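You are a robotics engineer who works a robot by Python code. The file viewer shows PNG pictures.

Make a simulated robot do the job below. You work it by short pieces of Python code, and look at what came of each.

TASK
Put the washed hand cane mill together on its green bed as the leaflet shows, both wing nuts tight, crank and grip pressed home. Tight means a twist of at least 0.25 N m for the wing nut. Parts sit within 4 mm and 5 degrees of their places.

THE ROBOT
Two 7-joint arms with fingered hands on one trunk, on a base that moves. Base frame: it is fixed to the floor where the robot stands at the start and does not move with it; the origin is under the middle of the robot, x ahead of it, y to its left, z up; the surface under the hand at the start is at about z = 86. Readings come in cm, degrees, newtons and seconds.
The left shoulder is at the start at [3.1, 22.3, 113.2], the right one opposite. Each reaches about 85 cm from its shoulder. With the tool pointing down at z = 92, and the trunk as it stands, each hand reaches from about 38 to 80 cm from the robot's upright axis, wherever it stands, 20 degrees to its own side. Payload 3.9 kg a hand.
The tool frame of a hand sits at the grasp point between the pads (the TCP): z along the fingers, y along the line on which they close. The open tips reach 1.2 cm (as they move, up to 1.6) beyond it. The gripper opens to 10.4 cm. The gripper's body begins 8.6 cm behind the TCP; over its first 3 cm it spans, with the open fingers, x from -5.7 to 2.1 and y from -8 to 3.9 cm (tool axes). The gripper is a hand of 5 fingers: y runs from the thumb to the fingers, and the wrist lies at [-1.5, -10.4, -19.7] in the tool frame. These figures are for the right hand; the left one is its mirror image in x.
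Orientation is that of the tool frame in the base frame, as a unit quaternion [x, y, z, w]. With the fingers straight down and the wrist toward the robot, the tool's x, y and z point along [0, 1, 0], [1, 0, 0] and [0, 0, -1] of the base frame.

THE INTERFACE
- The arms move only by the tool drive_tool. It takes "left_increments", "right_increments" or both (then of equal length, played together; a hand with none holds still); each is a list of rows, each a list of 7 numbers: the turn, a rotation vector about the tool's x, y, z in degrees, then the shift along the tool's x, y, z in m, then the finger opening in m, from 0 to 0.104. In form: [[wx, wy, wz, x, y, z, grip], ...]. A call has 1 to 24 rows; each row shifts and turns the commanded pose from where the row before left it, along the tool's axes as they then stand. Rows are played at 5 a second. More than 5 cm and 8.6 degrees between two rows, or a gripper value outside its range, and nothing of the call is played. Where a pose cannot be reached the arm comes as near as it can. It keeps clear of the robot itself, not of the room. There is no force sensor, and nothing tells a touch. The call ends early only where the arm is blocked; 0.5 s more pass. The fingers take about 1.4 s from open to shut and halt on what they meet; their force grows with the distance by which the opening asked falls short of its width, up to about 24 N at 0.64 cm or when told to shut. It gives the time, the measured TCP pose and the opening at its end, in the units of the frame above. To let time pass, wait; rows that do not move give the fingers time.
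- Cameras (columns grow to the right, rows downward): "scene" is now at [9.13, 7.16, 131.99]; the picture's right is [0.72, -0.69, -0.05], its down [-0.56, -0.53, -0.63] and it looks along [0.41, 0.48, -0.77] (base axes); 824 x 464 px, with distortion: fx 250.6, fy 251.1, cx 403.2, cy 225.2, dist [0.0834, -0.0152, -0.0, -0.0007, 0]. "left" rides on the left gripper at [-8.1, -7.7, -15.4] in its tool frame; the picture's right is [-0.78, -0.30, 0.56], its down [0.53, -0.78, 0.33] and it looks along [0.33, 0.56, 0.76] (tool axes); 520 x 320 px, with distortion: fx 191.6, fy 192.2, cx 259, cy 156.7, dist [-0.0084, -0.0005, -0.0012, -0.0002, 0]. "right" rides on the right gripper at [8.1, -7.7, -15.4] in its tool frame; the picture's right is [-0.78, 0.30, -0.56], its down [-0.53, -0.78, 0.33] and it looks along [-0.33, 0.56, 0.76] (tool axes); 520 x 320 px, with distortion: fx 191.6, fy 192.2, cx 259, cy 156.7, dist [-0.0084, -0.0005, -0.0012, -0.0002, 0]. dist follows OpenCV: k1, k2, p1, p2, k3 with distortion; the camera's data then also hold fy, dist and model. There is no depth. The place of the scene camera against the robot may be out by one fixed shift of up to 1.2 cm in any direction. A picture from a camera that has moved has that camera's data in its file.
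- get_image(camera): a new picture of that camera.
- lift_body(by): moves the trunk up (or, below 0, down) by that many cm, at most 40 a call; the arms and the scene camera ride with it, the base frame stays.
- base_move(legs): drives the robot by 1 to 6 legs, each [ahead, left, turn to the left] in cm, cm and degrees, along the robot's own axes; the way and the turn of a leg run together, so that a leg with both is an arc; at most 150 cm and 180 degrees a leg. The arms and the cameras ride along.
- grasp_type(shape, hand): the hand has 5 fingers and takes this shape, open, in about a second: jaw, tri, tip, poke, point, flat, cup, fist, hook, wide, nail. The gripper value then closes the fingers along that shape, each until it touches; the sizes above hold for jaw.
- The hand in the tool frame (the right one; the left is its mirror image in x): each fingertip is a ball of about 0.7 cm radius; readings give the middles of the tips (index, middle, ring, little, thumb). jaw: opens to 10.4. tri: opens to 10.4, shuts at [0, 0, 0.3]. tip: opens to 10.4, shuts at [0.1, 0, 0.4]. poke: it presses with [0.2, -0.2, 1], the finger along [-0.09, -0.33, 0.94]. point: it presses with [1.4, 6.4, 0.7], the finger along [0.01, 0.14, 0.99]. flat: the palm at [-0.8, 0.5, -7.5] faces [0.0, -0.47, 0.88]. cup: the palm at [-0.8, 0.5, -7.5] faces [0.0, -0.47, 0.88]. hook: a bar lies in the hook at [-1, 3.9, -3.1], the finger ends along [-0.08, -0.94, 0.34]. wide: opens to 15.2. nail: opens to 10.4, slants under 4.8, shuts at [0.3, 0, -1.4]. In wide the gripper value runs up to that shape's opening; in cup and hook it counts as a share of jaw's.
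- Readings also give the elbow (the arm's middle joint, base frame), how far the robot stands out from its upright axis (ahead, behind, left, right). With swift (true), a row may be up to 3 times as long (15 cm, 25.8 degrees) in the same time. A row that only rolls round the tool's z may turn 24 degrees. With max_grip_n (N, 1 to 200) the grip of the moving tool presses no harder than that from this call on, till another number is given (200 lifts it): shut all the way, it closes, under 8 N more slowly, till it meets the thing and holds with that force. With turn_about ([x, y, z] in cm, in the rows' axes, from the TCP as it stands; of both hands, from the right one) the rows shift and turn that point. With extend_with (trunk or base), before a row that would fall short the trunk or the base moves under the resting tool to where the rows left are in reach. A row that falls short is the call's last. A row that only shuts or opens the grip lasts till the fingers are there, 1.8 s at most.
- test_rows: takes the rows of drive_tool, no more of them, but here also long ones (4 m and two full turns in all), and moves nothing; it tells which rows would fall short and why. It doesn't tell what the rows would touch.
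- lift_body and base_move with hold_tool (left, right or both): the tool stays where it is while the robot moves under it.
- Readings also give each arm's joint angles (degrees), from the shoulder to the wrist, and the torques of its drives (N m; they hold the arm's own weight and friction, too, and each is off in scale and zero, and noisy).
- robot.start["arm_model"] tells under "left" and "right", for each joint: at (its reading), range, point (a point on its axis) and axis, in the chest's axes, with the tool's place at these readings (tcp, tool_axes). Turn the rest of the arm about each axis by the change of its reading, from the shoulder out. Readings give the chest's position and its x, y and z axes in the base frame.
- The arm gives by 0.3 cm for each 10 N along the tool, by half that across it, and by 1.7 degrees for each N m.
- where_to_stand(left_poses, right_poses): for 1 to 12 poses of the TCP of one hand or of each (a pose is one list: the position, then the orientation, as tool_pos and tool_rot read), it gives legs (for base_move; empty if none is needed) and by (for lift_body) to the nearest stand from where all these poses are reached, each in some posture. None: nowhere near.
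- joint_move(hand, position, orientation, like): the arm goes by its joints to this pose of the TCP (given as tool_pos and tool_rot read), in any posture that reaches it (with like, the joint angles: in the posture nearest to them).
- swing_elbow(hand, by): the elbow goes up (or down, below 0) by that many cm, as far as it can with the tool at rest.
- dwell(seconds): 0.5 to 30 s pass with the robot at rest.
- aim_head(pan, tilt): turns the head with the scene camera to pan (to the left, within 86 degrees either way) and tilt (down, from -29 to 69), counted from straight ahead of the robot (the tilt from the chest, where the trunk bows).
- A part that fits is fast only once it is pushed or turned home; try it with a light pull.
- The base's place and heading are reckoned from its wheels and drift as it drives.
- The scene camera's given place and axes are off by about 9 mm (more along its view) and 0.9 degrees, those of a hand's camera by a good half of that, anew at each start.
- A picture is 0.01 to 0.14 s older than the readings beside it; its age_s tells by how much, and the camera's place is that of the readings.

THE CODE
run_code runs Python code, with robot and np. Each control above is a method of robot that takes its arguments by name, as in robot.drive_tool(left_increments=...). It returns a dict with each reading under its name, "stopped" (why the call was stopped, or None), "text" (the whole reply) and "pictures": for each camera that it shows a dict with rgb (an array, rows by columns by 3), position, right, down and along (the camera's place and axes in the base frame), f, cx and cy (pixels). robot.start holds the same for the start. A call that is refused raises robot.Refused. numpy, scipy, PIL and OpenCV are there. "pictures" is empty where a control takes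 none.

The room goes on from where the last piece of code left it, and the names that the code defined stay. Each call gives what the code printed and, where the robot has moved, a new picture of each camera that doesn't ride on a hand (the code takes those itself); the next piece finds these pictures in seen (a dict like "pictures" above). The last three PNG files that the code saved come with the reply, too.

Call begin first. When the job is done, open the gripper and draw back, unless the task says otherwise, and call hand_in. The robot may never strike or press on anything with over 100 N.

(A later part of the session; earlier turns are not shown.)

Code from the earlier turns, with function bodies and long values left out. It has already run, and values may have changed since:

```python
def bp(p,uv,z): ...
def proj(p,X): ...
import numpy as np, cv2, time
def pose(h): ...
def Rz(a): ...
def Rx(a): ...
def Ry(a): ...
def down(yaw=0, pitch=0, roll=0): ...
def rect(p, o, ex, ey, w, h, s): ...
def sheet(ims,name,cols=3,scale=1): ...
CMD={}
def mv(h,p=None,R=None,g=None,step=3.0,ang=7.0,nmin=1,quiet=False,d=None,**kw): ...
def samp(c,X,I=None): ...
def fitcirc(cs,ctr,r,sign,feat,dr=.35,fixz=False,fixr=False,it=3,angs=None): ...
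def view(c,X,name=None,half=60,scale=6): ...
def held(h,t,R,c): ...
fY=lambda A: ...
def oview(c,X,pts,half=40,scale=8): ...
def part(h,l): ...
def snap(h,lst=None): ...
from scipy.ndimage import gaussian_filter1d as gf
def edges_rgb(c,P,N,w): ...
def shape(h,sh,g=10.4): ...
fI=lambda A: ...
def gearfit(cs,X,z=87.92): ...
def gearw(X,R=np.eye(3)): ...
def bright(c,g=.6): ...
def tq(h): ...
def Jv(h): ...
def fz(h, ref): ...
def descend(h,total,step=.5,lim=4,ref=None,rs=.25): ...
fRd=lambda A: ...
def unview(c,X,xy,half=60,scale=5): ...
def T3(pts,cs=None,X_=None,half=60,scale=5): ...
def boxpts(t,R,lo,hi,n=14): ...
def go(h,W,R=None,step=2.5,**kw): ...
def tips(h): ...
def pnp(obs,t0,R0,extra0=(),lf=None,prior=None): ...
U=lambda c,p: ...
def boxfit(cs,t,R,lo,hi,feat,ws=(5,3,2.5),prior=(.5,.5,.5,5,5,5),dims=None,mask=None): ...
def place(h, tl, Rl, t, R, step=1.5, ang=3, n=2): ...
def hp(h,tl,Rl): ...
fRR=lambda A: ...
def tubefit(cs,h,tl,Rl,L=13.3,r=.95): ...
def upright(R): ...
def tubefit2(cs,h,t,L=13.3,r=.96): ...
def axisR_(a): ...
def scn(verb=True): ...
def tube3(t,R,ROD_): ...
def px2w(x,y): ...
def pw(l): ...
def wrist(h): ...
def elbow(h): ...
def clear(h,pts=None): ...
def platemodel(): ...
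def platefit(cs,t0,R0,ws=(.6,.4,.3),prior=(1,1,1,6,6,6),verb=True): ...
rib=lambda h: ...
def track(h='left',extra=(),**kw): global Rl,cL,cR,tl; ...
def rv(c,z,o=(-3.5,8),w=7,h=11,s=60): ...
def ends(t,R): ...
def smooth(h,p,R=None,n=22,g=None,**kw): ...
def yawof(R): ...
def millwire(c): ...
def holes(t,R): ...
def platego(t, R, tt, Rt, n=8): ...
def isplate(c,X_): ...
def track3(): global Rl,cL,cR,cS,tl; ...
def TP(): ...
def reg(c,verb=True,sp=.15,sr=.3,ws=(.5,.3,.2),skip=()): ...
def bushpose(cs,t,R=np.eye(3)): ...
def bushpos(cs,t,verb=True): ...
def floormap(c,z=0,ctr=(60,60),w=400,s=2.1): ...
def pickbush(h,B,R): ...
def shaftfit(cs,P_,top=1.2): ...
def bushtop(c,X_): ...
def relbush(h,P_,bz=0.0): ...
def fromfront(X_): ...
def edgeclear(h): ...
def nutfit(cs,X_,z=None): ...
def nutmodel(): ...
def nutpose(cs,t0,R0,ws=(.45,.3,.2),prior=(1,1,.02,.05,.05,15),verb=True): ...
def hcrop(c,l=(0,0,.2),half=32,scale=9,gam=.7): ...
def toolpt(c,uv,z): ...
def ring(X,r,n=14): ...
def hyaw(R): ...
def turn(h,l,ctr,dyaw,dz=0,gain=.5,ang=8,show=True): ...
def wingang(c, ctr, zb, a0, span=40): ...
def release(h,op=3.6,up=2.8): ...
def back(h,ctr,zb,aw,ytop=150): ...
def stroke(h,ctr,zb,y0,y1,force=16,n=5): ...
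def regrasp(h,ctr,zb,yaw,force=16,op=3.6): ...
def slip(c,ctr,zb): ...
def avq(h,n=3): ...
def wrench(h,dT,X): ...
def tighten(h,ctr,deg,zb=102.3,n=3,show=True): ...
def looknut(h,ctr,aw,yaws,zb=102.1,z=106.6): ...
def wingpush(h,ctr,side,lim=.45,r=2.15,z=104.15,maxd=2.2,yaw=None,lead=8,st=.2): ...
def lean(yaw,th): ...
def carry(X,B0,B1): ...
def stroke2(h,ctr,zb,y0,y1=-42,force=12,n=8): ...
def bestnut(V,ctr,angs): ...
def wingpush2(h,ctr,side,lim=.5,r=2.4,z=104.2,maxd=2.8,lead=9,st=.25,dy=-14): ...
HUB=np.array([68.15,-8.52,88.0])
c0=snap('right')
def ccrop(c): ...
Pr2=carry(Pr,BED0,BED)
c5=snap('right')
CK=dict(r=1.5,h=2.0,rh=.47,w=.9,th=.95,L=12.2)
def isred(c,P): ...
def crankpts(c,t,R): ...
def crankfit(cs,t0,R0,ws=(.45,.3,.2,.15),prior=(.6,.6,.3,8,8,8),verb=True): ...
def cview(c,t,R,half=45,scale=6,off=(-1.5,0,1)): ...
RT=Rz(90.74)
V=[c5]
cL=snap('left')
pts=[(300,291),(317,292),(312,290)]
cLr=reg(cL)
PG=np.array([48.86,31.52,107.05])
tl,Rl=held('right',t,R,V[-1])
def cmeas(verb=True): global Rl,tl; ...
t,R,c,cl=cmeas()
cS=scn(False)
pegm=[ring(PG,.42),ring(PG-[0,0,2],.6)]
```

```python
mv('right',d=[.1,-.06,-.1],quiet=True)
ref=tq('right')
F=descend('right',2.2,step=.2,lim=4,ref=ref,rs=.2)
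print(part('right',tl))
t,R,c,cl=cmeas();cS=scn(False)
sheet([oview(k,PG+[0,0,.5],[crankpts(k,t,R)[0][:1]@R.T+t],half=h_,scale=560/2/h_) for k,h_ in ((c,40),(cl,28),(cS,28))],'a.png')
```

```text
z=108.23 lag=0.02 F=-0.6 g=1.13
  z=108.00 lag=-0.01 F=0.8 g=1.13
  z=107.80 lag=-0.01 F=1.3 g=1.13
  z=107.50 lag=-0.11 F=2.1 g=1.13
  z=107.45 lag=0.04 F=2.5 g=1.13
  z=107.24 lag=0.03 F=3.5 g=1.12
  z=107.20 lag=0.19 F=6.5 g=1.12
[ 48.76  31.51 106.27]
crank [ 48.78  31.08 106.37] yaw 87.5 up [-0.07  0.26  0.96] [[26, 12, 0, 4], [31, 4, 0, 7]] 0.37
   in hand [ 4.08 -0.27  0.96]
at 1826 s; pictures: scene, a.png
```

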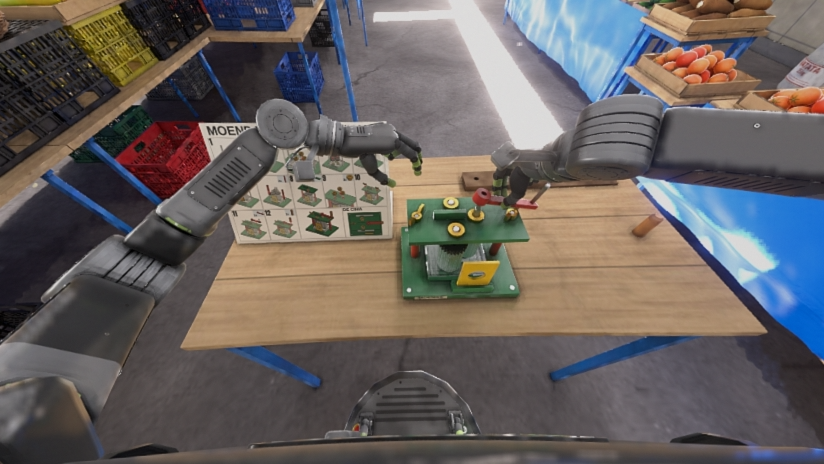

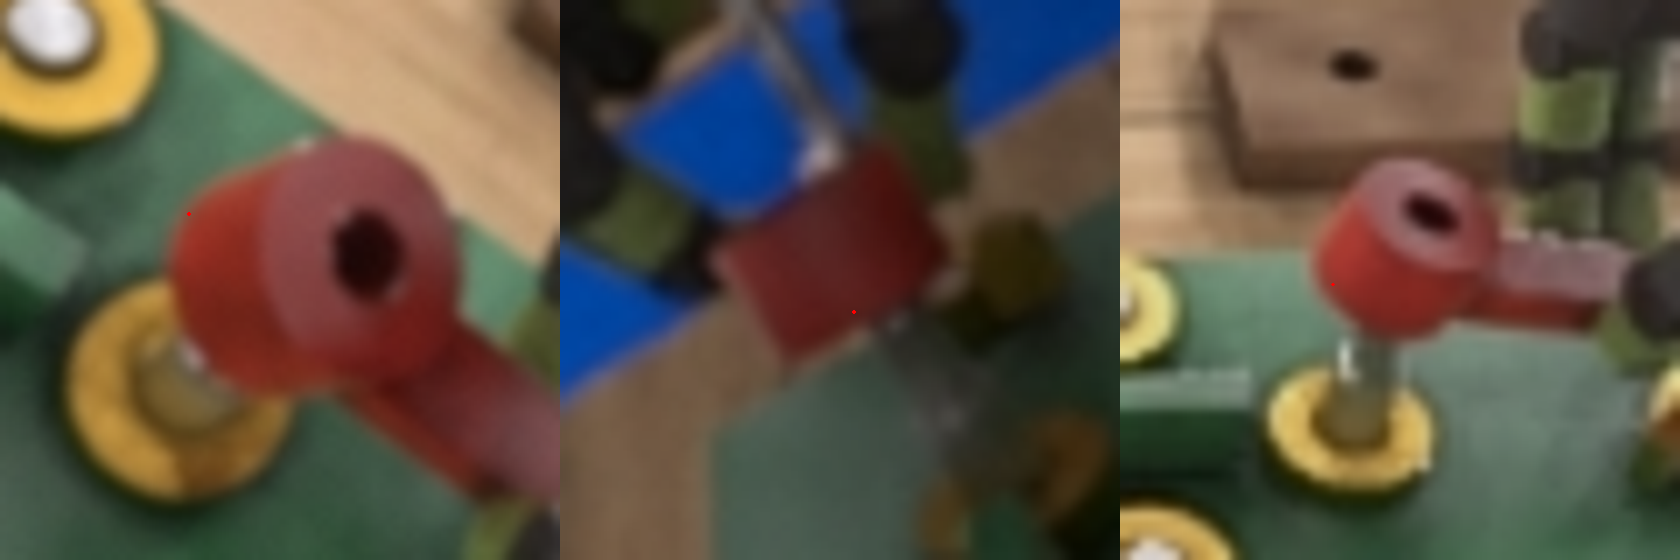

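```python
S=[]
for k in range(4):
    mv('right',d=[0,0,.45],step=.25,quiet=True);snap('right',S);print(round(fz('right',ref),1),end=' ')
tips('right')
cl=snap('left');cS=scn(False)
sheet([view(k,PG+[0,-1,1],half=40,scale=5.5) for k in S],'a.png',cols=4)
sheet([view(cl,PG+[0,0,2],half=36,scale=8),view(cS,PG+[0,-6,2],half=60,scale=6)],'b.png',cols=2)
```

```text
0.6 -0.6 -0.8 0.4 [[0.93, 1.26, 0.41], [-0.98, 1.23, 0.33], [-2.52, -0.41, -6.67], [-3.61, -0.48, -7.09], [0.0, -1.55, 0.26]]
at 1830 s; pictures: scene, a.png, b.png
```

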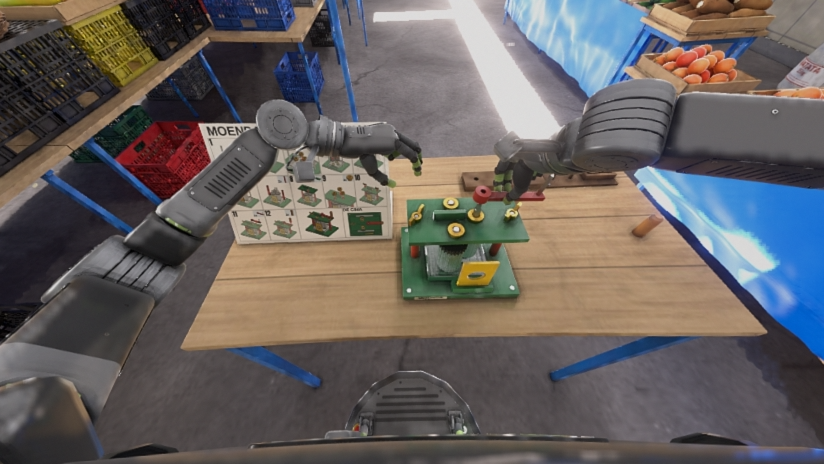

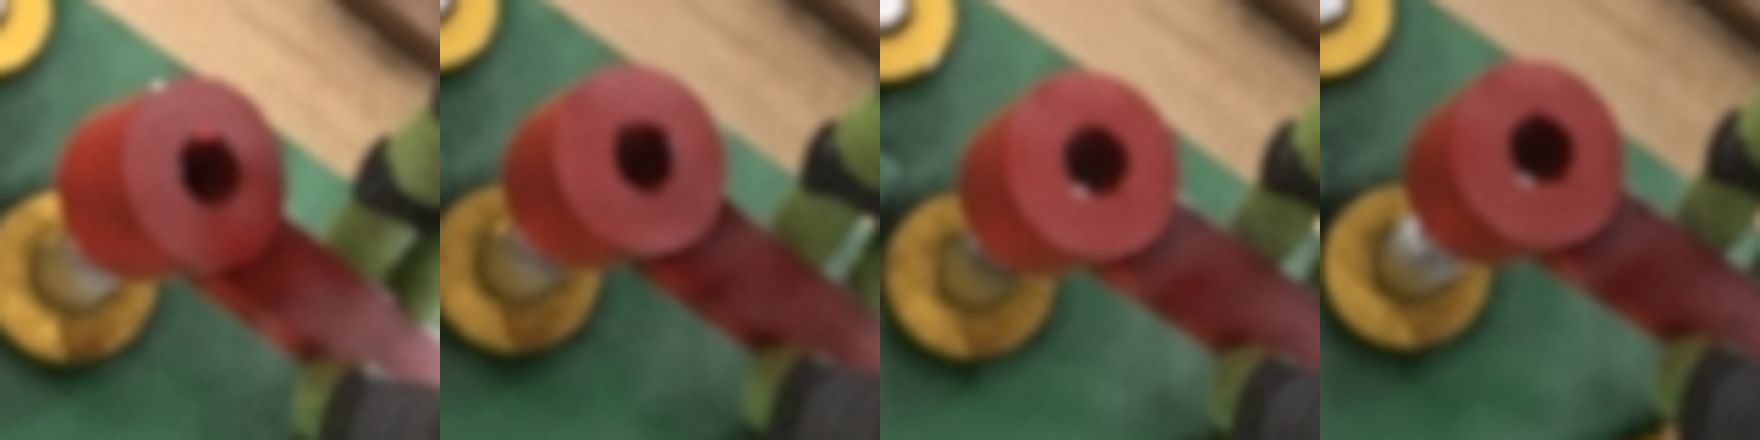

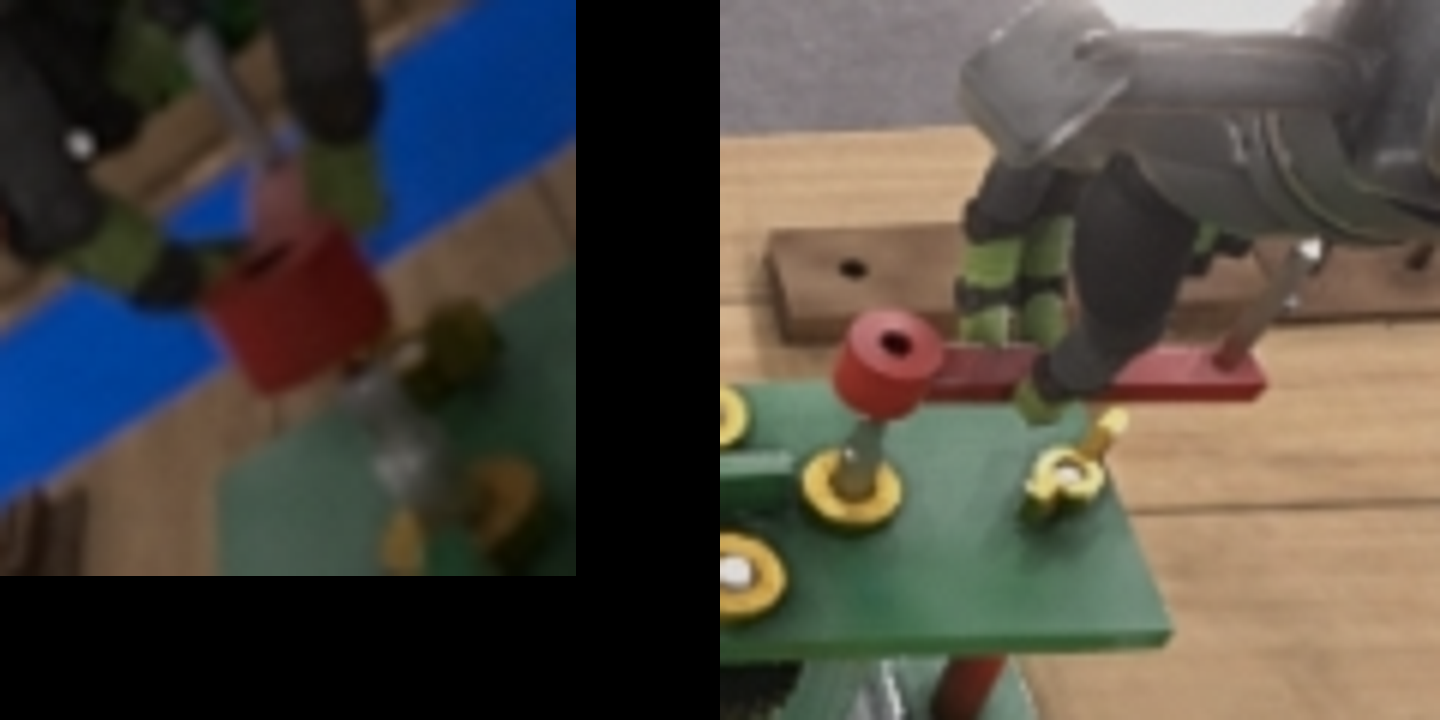

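```python
tl=np.array([4.5,-.15,1.0]);Rl=c['tR'].T@RT
t,R,c,cl=cmeas();t,R,c,cl=cmeas()
def upview(c,X,w=7,h=9,s=60):
    d=np.array(X)-c['position'];d[2]=0;d/=np.linalg.norm(d);r=np.array([d[1],-d[0],0])
    a=rect(c,np.array(X)-r*w/2+[0,0,h/2],r,[0,0,-1],w,h,s)
    a=(255*(np.array(a)/255.)**.6).astype('uint8');a[::4,int(w*s/2)]=(0,255,255);return a,r
cS=scn(False);ims=[]
for k in (c,cl,cS):
    a,r=upview(k,np.r_[PG[:2],106.5],7,11,70);ims.append(a);print(r.round(2))
sheet(ims,'a.png')
```

```text
crank [ 48.98  31.61 107.96] yaw 90.3 up [-0.03 -0.04  1.  ] [[36, 18, 10, 10], [31, 18, 14, 15]] 0.36
   in hand [ 4.6  -0.11  0.9 ]
crank [ 48.98  31.6  107.93] yaw 90.2 up [-0.03 -0.04  1.  ] [[36, 18, 11, 10], [26, 18, 14, 13]] 0.36
   in hand [ 4.59 -0.1   0.93]
[-0.26 -0.97  0.  ]
[-0.98 -0.18  0.  ]
[-0.4  -0.92  0.  ]
at 1830 s; pictures: a.png
```

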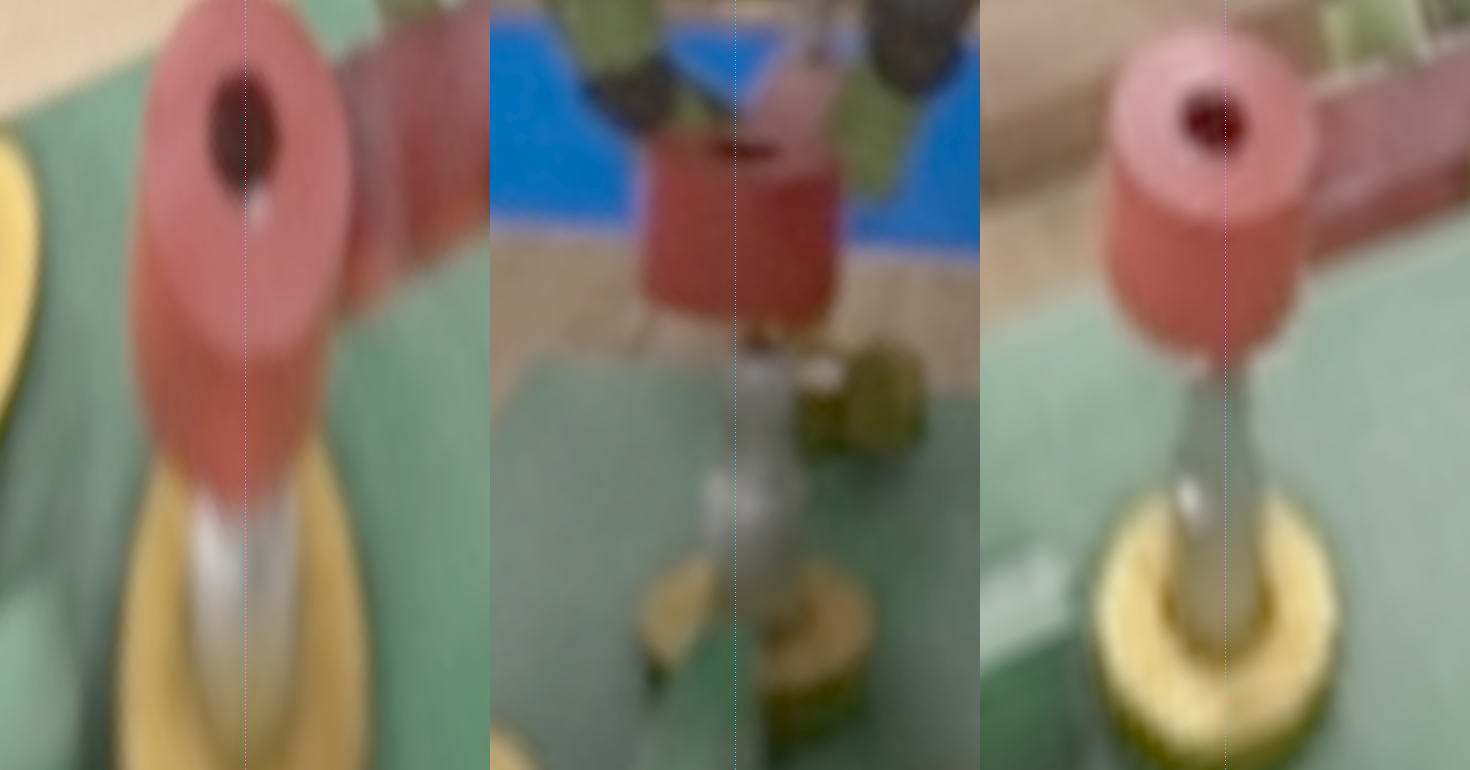

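```python
def crankres(cs,t,R,w=.2):
    out={k:[] for k in range(4)}
    for c in cs:
        P,N,Tg,K=crankpts(c,t,R);Pw=P@R.T+t;Nw=N@R.T
        good,uv=edges_rgb(c,Pw,Nw,w);good&=isred(c,Pw-(w*.6+.12)*Nw)
        a=proj(c,Pw);b=proj(c,Pw+.1*Nw)-a;s=((uv-a)*b).sum(1)/(b*b).sum(1)*.1
        for k in range(4): out[k]+=list(s[good&(K==k)])
    return {k:(round(float(np.median(v)),3),len(v)) for k,v in out.items() if v}
for it in range(3):
    t0,R0=crankfit([c0],np.r_[HUB[:2],85.98],Rz(.4),prior=(.6,.6,.01,.05,.05,8));rr=crankres([c0],t0,R0);print(rr)
    CK['r']+=rr[0][0];CK['w']+=rr[3][0]
print(CK)
def shaftreg(c,verb=False):
    X=np.r_[PG[:2],102.95];d=X-c['position'];d[2]=0;d/=np.linalg.norm(d);r=np.array([d[1],-d[0],0])
    A=c['rgb'].astype('f');Y=((A[...,0]-A[...,2])/(A[...,0]+A[...,2]+10)).copy();e=[]
    for sg in (1,-1):
        ss=np.arange(1.1,2.3,.02);v=np.mean([samp(c,(X+o*d+sg*ss[:,None]*r)[None],Y)[0] for o in (-.25,0,.25)],0)
        g=-gf(v,2,order=1);w=np.clip(g-.5*g.max(),0,None);e.append((w*ss).sum()/w.sum())
    off=(e[0]-e[1])/2;k=dict(c);k['position']=c['position']-off*r
    if verb: print(c['h'],np.round(e,2),round(off,2))
    return k
ks=[shaftreg(k,True) for k in (c,cl,cS)]
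t,R=crankfit(ks[:2],t,R);t,R=crankfit(ks[:2],t,R);print(t-PG)
t_,R_=crankfit(ks,t,R);print(t_-PG)
sheet([cview(ks[0],t,R),cview(ks[1],t,R,half=30,scale=9),cview(ks[2],t,R,half=54,scale=5,off=(-5,0,2))],'a.png')
```

```text
crank [68.01 -8.59 85.98] yaw 0.8 up [-0.  0.  1.] [[36, 18, 15, 20]] 0.35
{0: (0.0, 36), 1: (-0.05, 18), 2: (0.025, 15), 3: (-0.006, 20)}
crank [68.01 -8.59 85.98] yaw 1.1 up [-0. -0.  1.] [[36, 18, 15, 20]] 0.27
{0: (0.0, 36), 1: (-0.05, 18), 2: (0.025, 15), 3: (-0.013, 21)}
crank [68.01 -8.59 85.98] yaw 1.2 up [-0.  0.  1.] [[36, 18, 15, 21]] 0.31
{0: (0.0, 36), 1: (-0.044, 18), 2: (0.012, 15), 3: (0.0, 21)}
{'r': 1.5, 'h': 2.0, 'rh': 0.47, 'w': 0.881, 'th': 0.95, 'L': 12.2}
right [1.81 1.86] -0.03
left [2.01 1.37] 0.32
scene [1.7  1.96] -0.13
crank [ 49.08  31.62 107.82] yaw 91.7 up [-0.03 -0.08  1.  ] [[36, 18, 12, 14], [33, 18, 11, 25]] 0.33
crank [ 49.09  31.62 107.82] yaw 91.8 up [-0.03 -0.08  1.  ] [[36, 18, 12, 14], [33, 18, 11, 24]] 0.32
[0.23 0.1  0.77]
crank [ 49.    31.55 107.91] yaw 91.4 up [ 0.01 -0.03  1.  ] [[36, 18, 10, 14], [29, 17, 11, 16], [36, 18, 6, 22]] 0.35
[0.14 0.03 0.86]
at 1830 s; pictures: a.png
```

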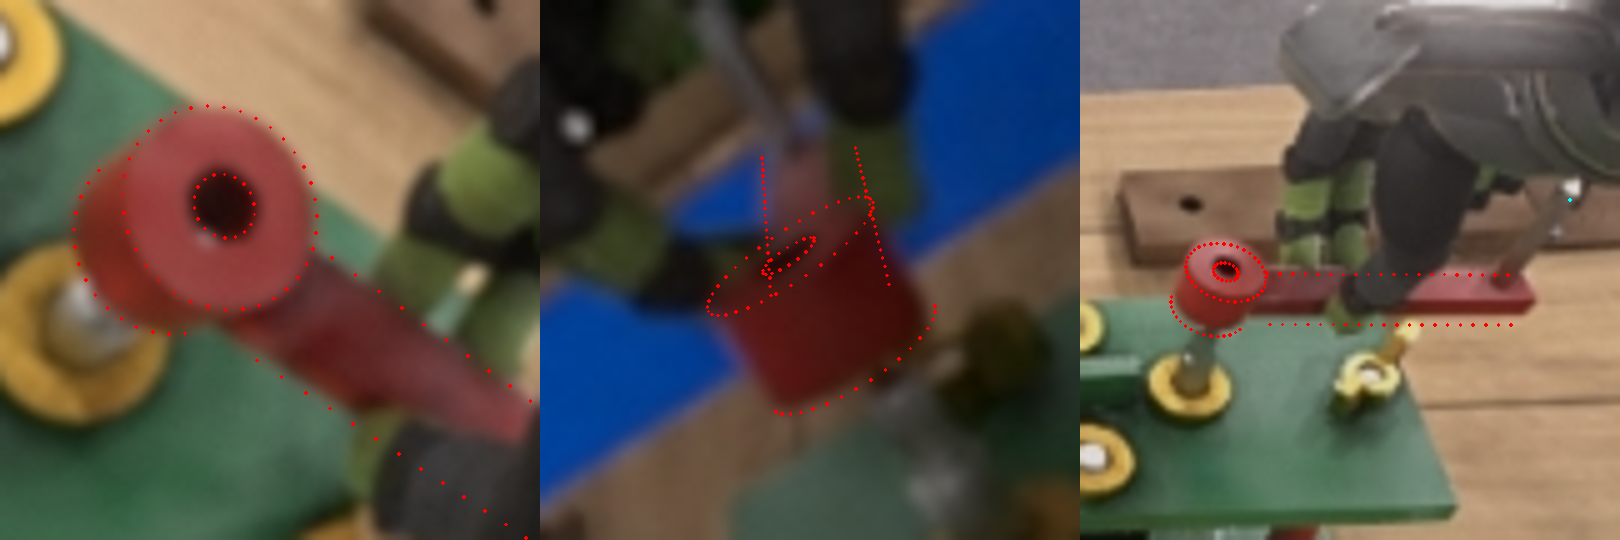

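```python
def cmeas2(verb=True):
    global tl,Rl
    c=snap('right');cl=reg(snap('left'),False);ks=[shaftreg(c),shaftreg(cl)]
    t,R=crankfit(ks,c['tp']+c['tR']@tl,c['tR']@Rl,verb=False);t,R=crankfit(ks,t,R,verb=False);tl,Rl=held('right',t,R,c)
    if verb: print('hub-peg',(t-PG).round(2),'up',R[:,2].round(3),'yaw',yawof(R).round(1),'in hand',tl.round(2))
    return t,R,ks[0],ks[1]
tl,Rl=held('right',t,R,c)
place('right',tl,Rl,PG+[0,-.05,.45],RT)
t,R,c,cl=cmeas2()
place('right',tl,Rl,PG+[0,-.05,.3],RT)
t,R,c,cl=cmeas2()
def ups(cs,name='a.png',z=106.5): sheet([upview(k,np.r_[PG[:2],z],7,11,70)[0] for k in cs],name)
ups([c,cl,shaftreg(scn(False))])
```

```text
held at [ 48.64  31.55 107.51] off [-0.22  0.08  0.01] [ 0.1  0.4 -0.2]
hub-peg [-0.01  0.03  0.5 ] up [-0.01  0.03  1.  ] yaw 89.6 in hand [4.58 0.21 1.  ]
held at [ 49.    31.52 107.18] off [ 0.14  0.05 -0.17] [-0.2 -0.2 -0.3]
hub-peg [-0.29 -0.03  0.22] up [ 0.05 -0.04  1.  ] yaw 93.6 in hand [ 4.57 -0.23  0.92]
at 1832 s; pictures: scene, a.png
```

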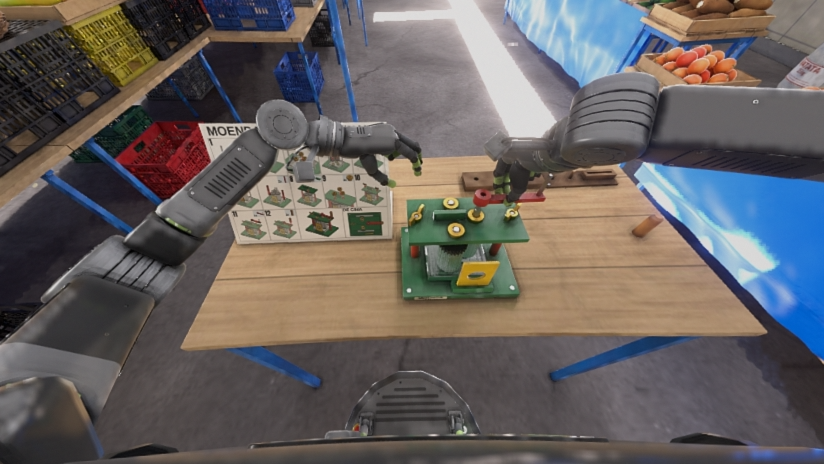

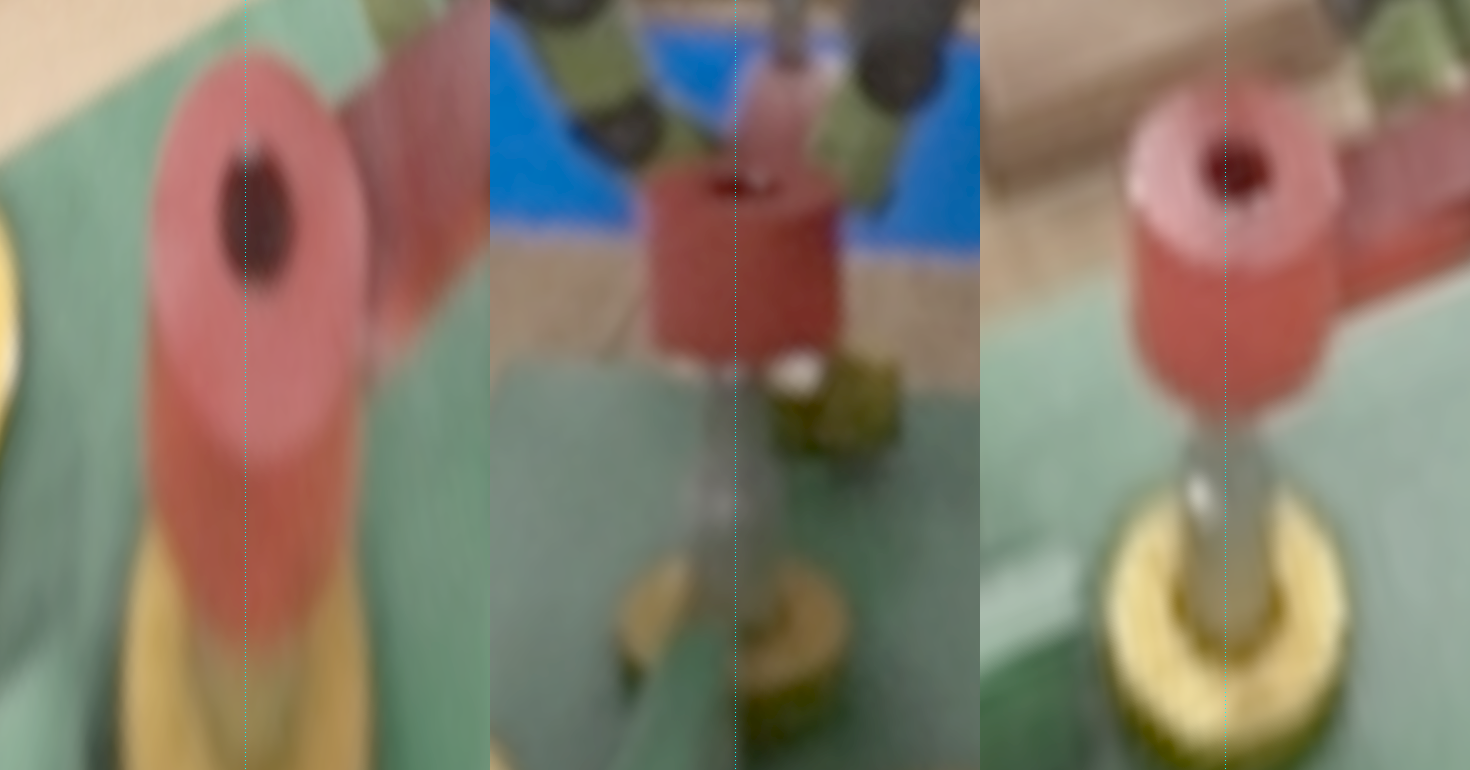

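```python
mv('right',d=[.2,0,0],quiet=True)
t,R,c,cl=cmeas2()
ups([c,cl,shaftreg(scn(False))])
```

```text
hub-peg [-0.2   0.    0.22] up [ 0.04 -0.06  1.  ] yaw 94.8 in hand [ 4.57 -0.21  0.92]
at 1833 s; pictures: scene, a.png
```

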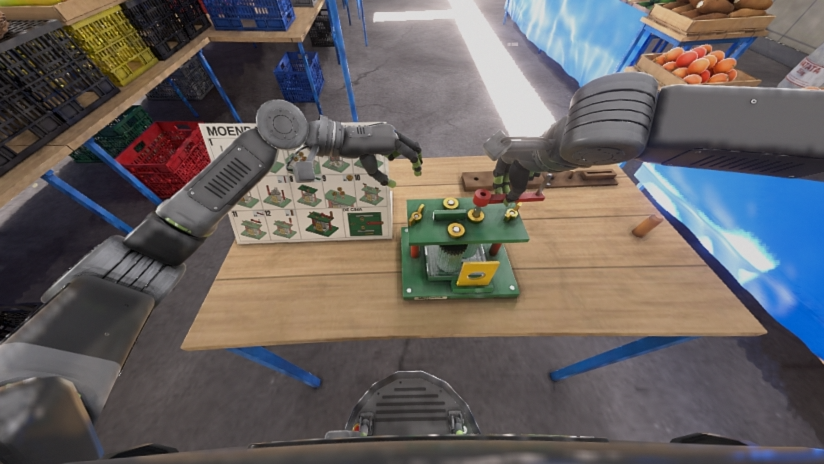

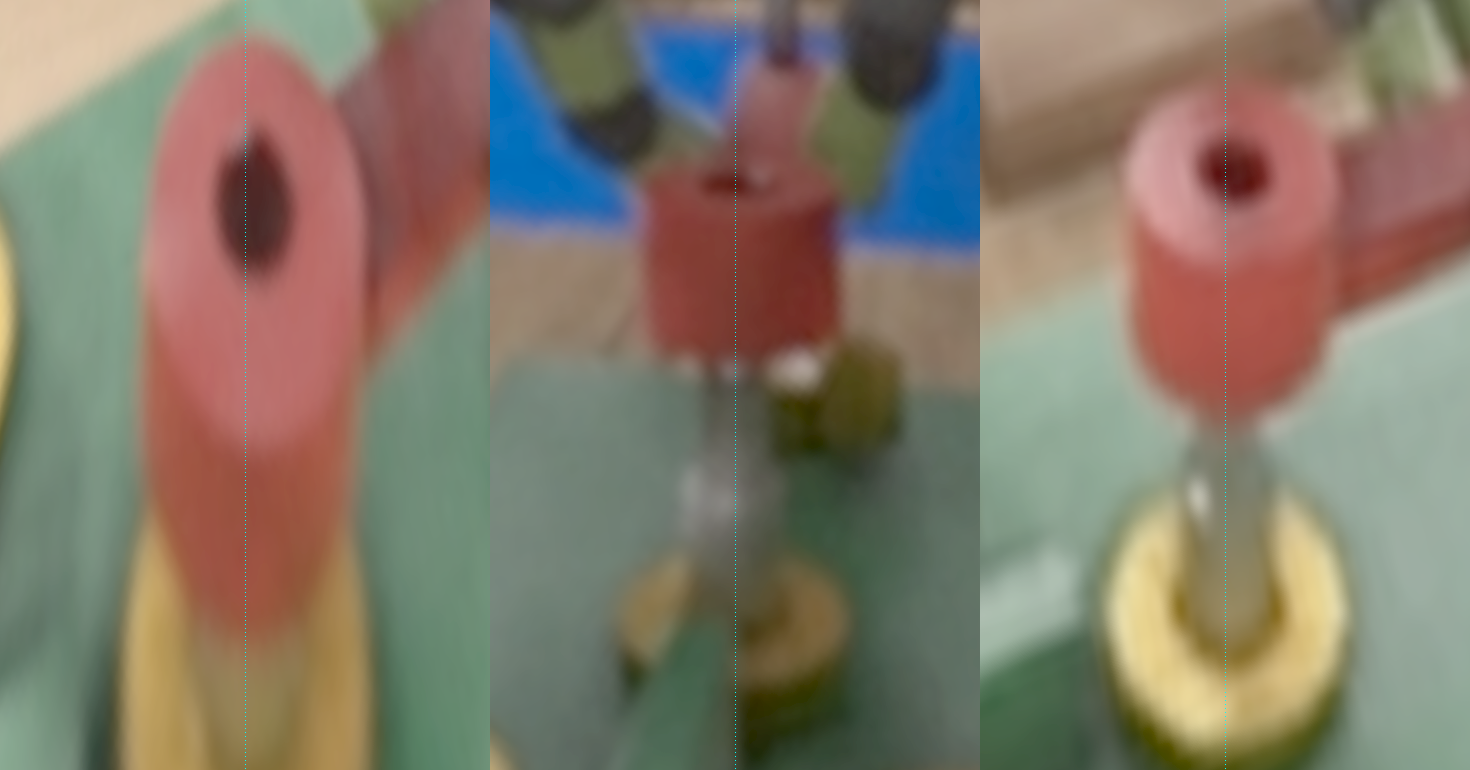

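```python
mv('right',d=[0,0,.3],quiet=True)
t,R,c,cl=cmeas2()
ups([c,cl,shaftreg(scn(False))])
```

```text
hub-peg [-0.15 -0.06  0.47] up [ 0.04 -0.05  1.  ] yaw 94.5 in hand [ 4.56 -0.13  0.99]
at 1833 s; pictures: scene, a.png
```

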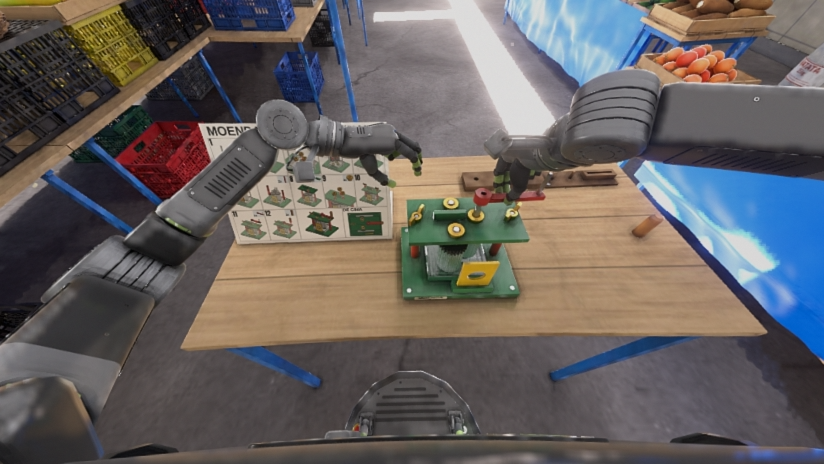

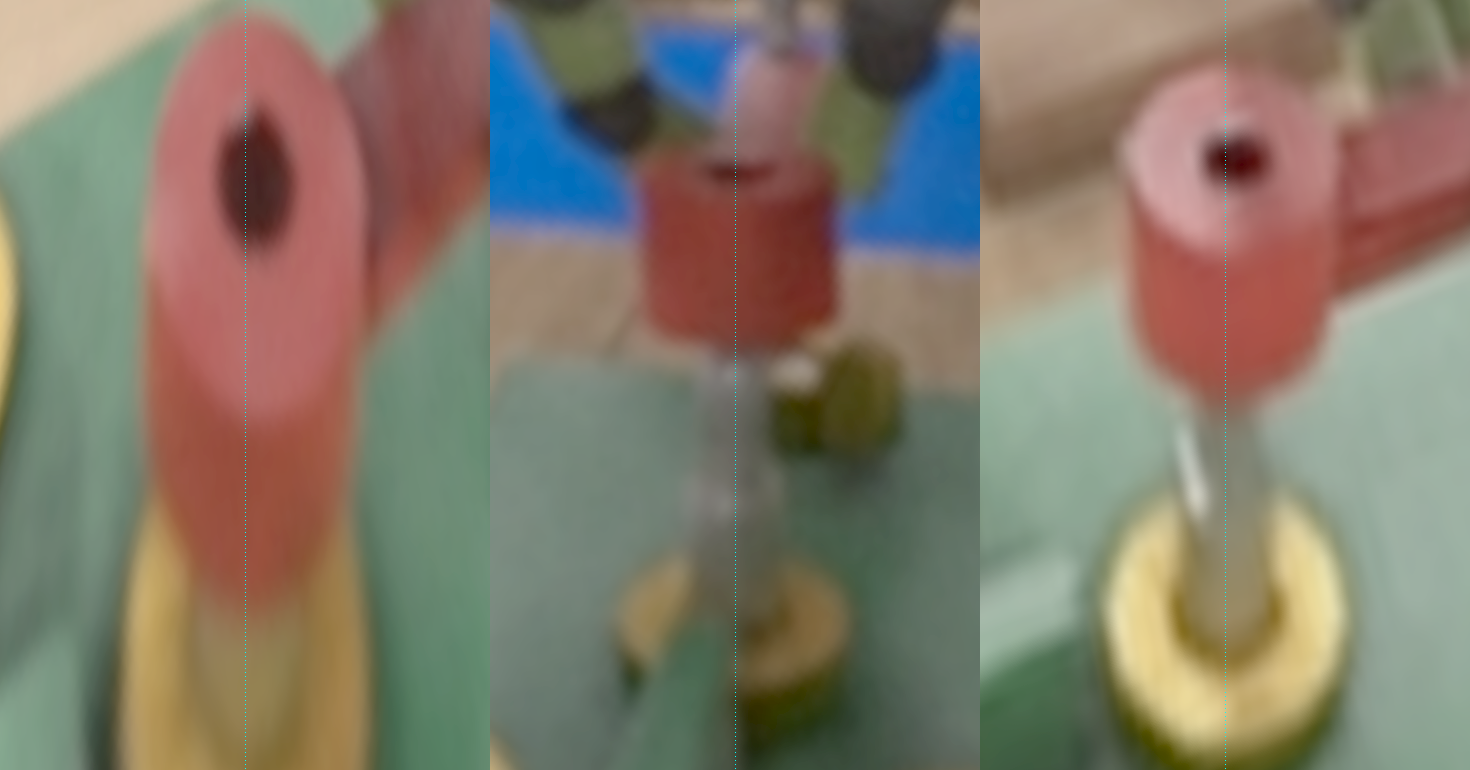

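```python
mv('right',d=[.09,.03,-.25],quiet=True);t,R,c,cl=cmeas2();ref=tq('right')
for k in range(3):
    mv('right',d=[0,0,-.2],quiet=True);print('F',round(fz('right',ref),1),'hand z',pose('right')[0][2].round(2),end=' ');t,R,c,cl=cmeas2()
ups([c,cl,shaftreg(scn(False))])
```

```text
hub-peg [ 0.02 -0.04  0.26] up [ 0.03 -0.07  1.  ] yaw 94.7 in hand [ 4.67 -0.03  0.98]
F 0.4 hand z 108.28 hub-peg [-0.02  0.04  0.09] up [ 0.04 -0.05  1.  ] yaw 93.3 in hand [ 4.53 -0.14  1.04]
F 0.0 hand z 107.91 hub-peg [ 0.    0.03 -0.08] up [ 0.04 -0.05  1.  ] yaw 93.5 in hand [ 4.58 -0.03  0.83]
F 0.3 hand z 107.84 hub-peg [-0.09  0.03 -0.15] up [ 0.05 -0.04  1.  ] yaw 93.4 in hand [ 4.6  -0.14  0.83]
at 1836 s; pictures: scene, a.png
```

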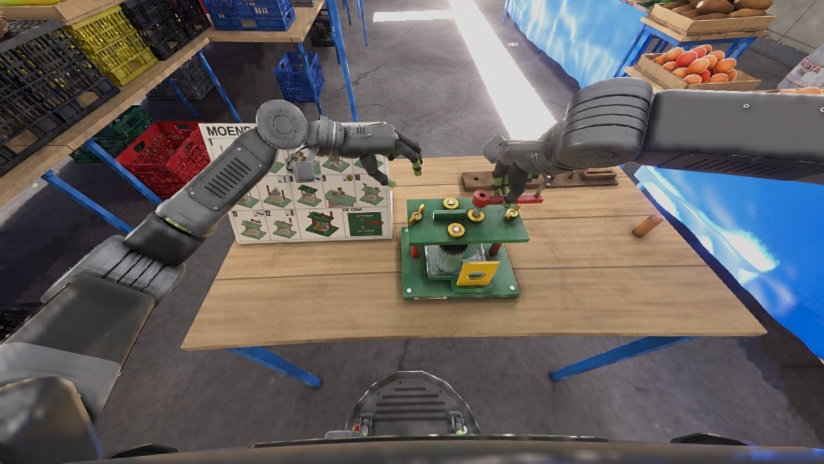

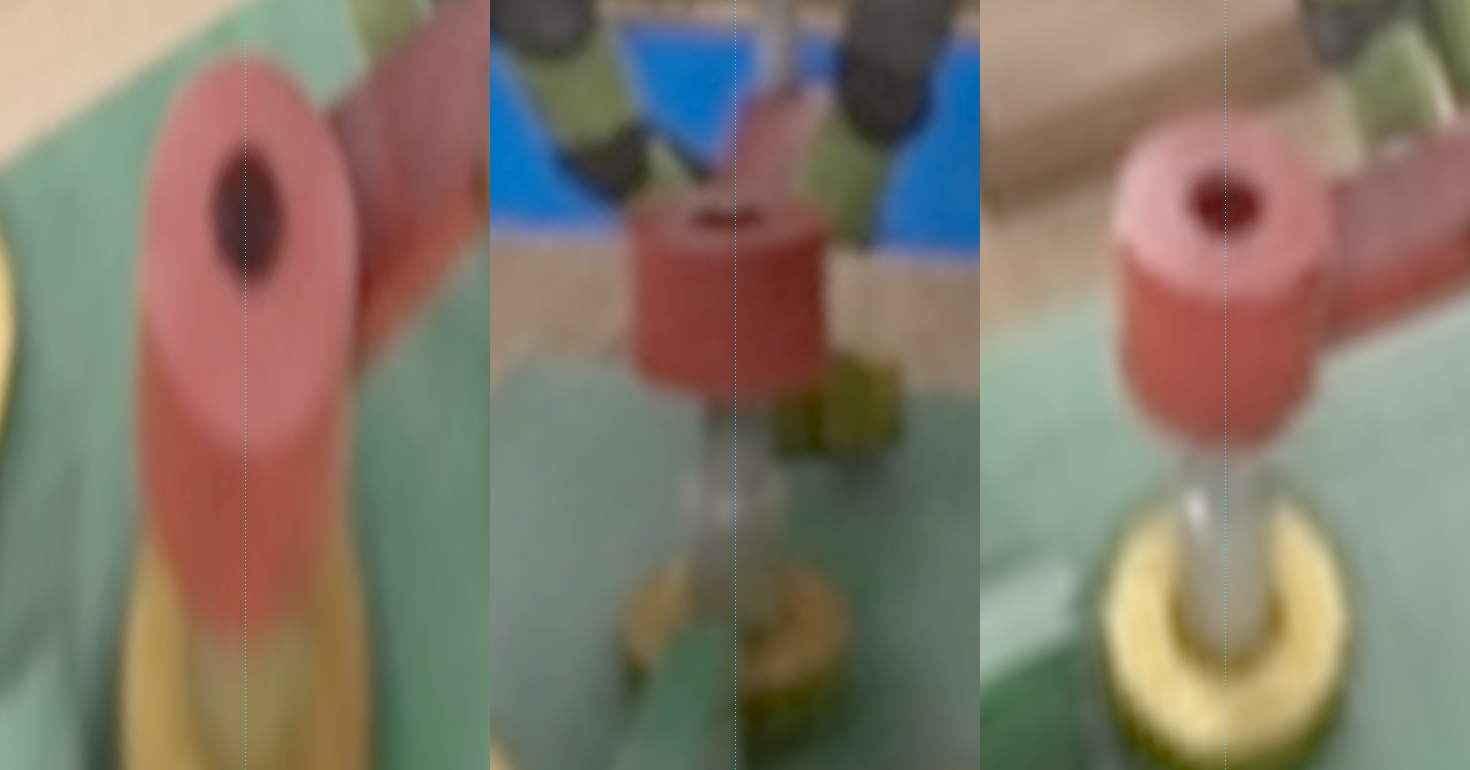

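```python
for k in range(8):
    mv('right',d=[0,0,-.2],quiet=True);F=fz('right',ref);print('F',round(F,1),'hand z',pose('right')[0][2].round(2),end=' ');t,R,c,cl=cmeas2()
    if R[1,2]<-.11 or F>5: break
ups([c,cl,shaftreg(scn(False))])
```

```text
F 0.9 hand z 107.51 hub-peg [ 0.19 -0.03 -0.51] up [ 0.03 -0.09  1.  ] yaw 92.7 in hand [4.48 0.08 0.87]
F -1.1 hand z 107.34 hub-peg [-0.03  0.03 -0.7 ] up [ 0.05 -0.04  1.  ] yaw 94.0 in hand [ 4.4  -0.11  0.88]
F 0.4 hand z 107.21 hub-peg [-0.04  0.05 -0.75] up [ 0.04 -0.05  1.  ] yaw 94.2 in hand [ 4.55 -0.18  0.8 ]
F 0.1 hand z 107.01 hub-peg [-0.11  0.06 -0.93] up [ 0.06 -0.06  1.  ] yaw 94.4 in hand [ 4.61 -0.3   0.79]
F 0.6 hand z 106.8 hub-peg [-0.14  0.16 -1.1 ] up [ 0.05 -0.07  1.  ] yaw 94.9 in hand [ 4.69 -0.28  0.76]
F 2.4 hand z 106.7 hub-peg [-0.04  0.11 -1.13] up [ 0.04 -0.08  1.  ] yaw 93.6 in hand [ 4.62 -0.09  0.68]
F 4.3 hand z 106.67 hub-peg [ 0.04  0.08 -1.14] up [ 0.03 -0.09  0.99] yaw 92.6 in hand [4.52 0.05 0.66]
F 5.8 hand z 106.63 hub-peg [-0.05  0.13 -0.97] up [ 0.04 -0.1   0.99] yaw 92.9 in hand [ 4.57 -0.1   0.45]
at 1841 s; pictures: scene, a.png
```

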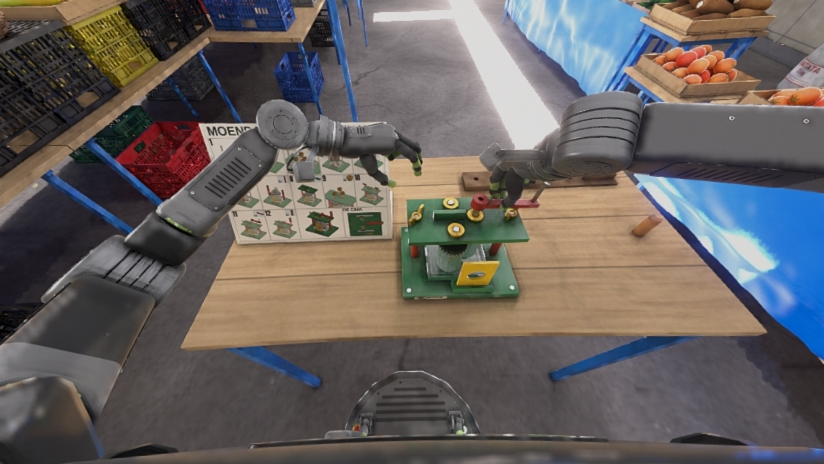

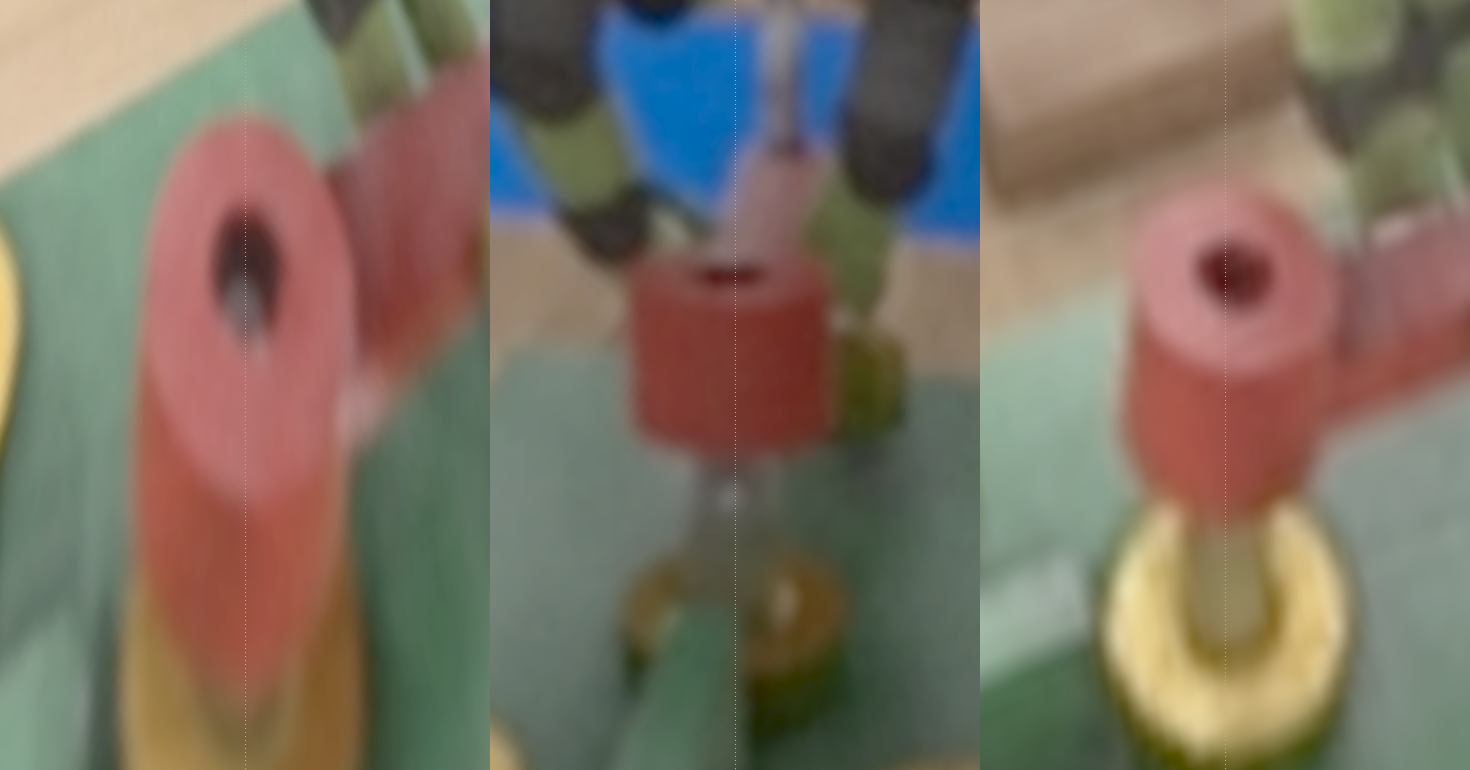

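```python
def rotabout(h,X,Rw,d=(0,0,0),**kw):
    pc,Rc=CMD[h];Xc=np.array(X)+(pc-pose(h)[0]);return mv(h,Xc+Rw@(pc-Xc)+np.array(d,float),Rw@Rc,quiet=True,**kw)
mv('right',d=[0,0,.45],quiet=True)
print(Rx(-3)@np.array([0,-1,0]))
rotabout('right',PG+[0,0,-.6],Rz(-2.5)@Rx(-3.5)@Ry(-2),ang=1.5)
print('F',round(fz('right',ref),1),end=' ');t,R,c,cl=cmeas2()
for k in range(5):
    mv('right',d=[0,0,-.2],quiet=True);F=fz('right',ref);print('F',round(F,1),'hand z',pose('right')[0][2].round(2),end=' ');t,R,c,cl=cmeas2()
    if R[1,2]<-.07 or F>4: break
ups([c,cl,shaftreg(scn(False))])
```

```text
[ 0.   -1.    0.05]
F -1.4 hub-peg [ 0.1  -0.01 -1.41] up [0.02 0.   1.  ] yaw 89.7 in hand [4.42 0.13 0.88]
F 0.0 hand z 106.75 hub-peg [ 0.03 -0.02 -1.47] up [ 0.02 -0.02  1.  ] yaw 90.3 in hand [ 4.45 -0.18  0.8 ]
F -0.2 hand z 106.64 hub-peg [-0.   -0.01 -1.75] up [ 0.02 -0.03  1.  ] yaw 90.2 in hand [ 4.4  -0.13  0.97]
F 0.5 hand z 106.4 hub-peg [ 0.08 -0.07 -1.73] up [ 0.02 -0.02  1.  ] yaw 89.8 in hand [ 4.34 -0.13  0.71]
F 2.6 hand z 106.29 hub-peg [ 0.01  0.02 -1.75] up [ 0.01 -0.04  1.  ] yaw 90.5 in hand [ 4.49 -0.24  0.61]
F 4.1 hand z 106.26 hub-peg [ 0.01 -0.01 -1.75] up [ 0.02 -0.05  1.  ] yaw 91.1 in hand [ 4.49 -0.26  0.58]
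at 1846 s; pictures: scene, a.png
```

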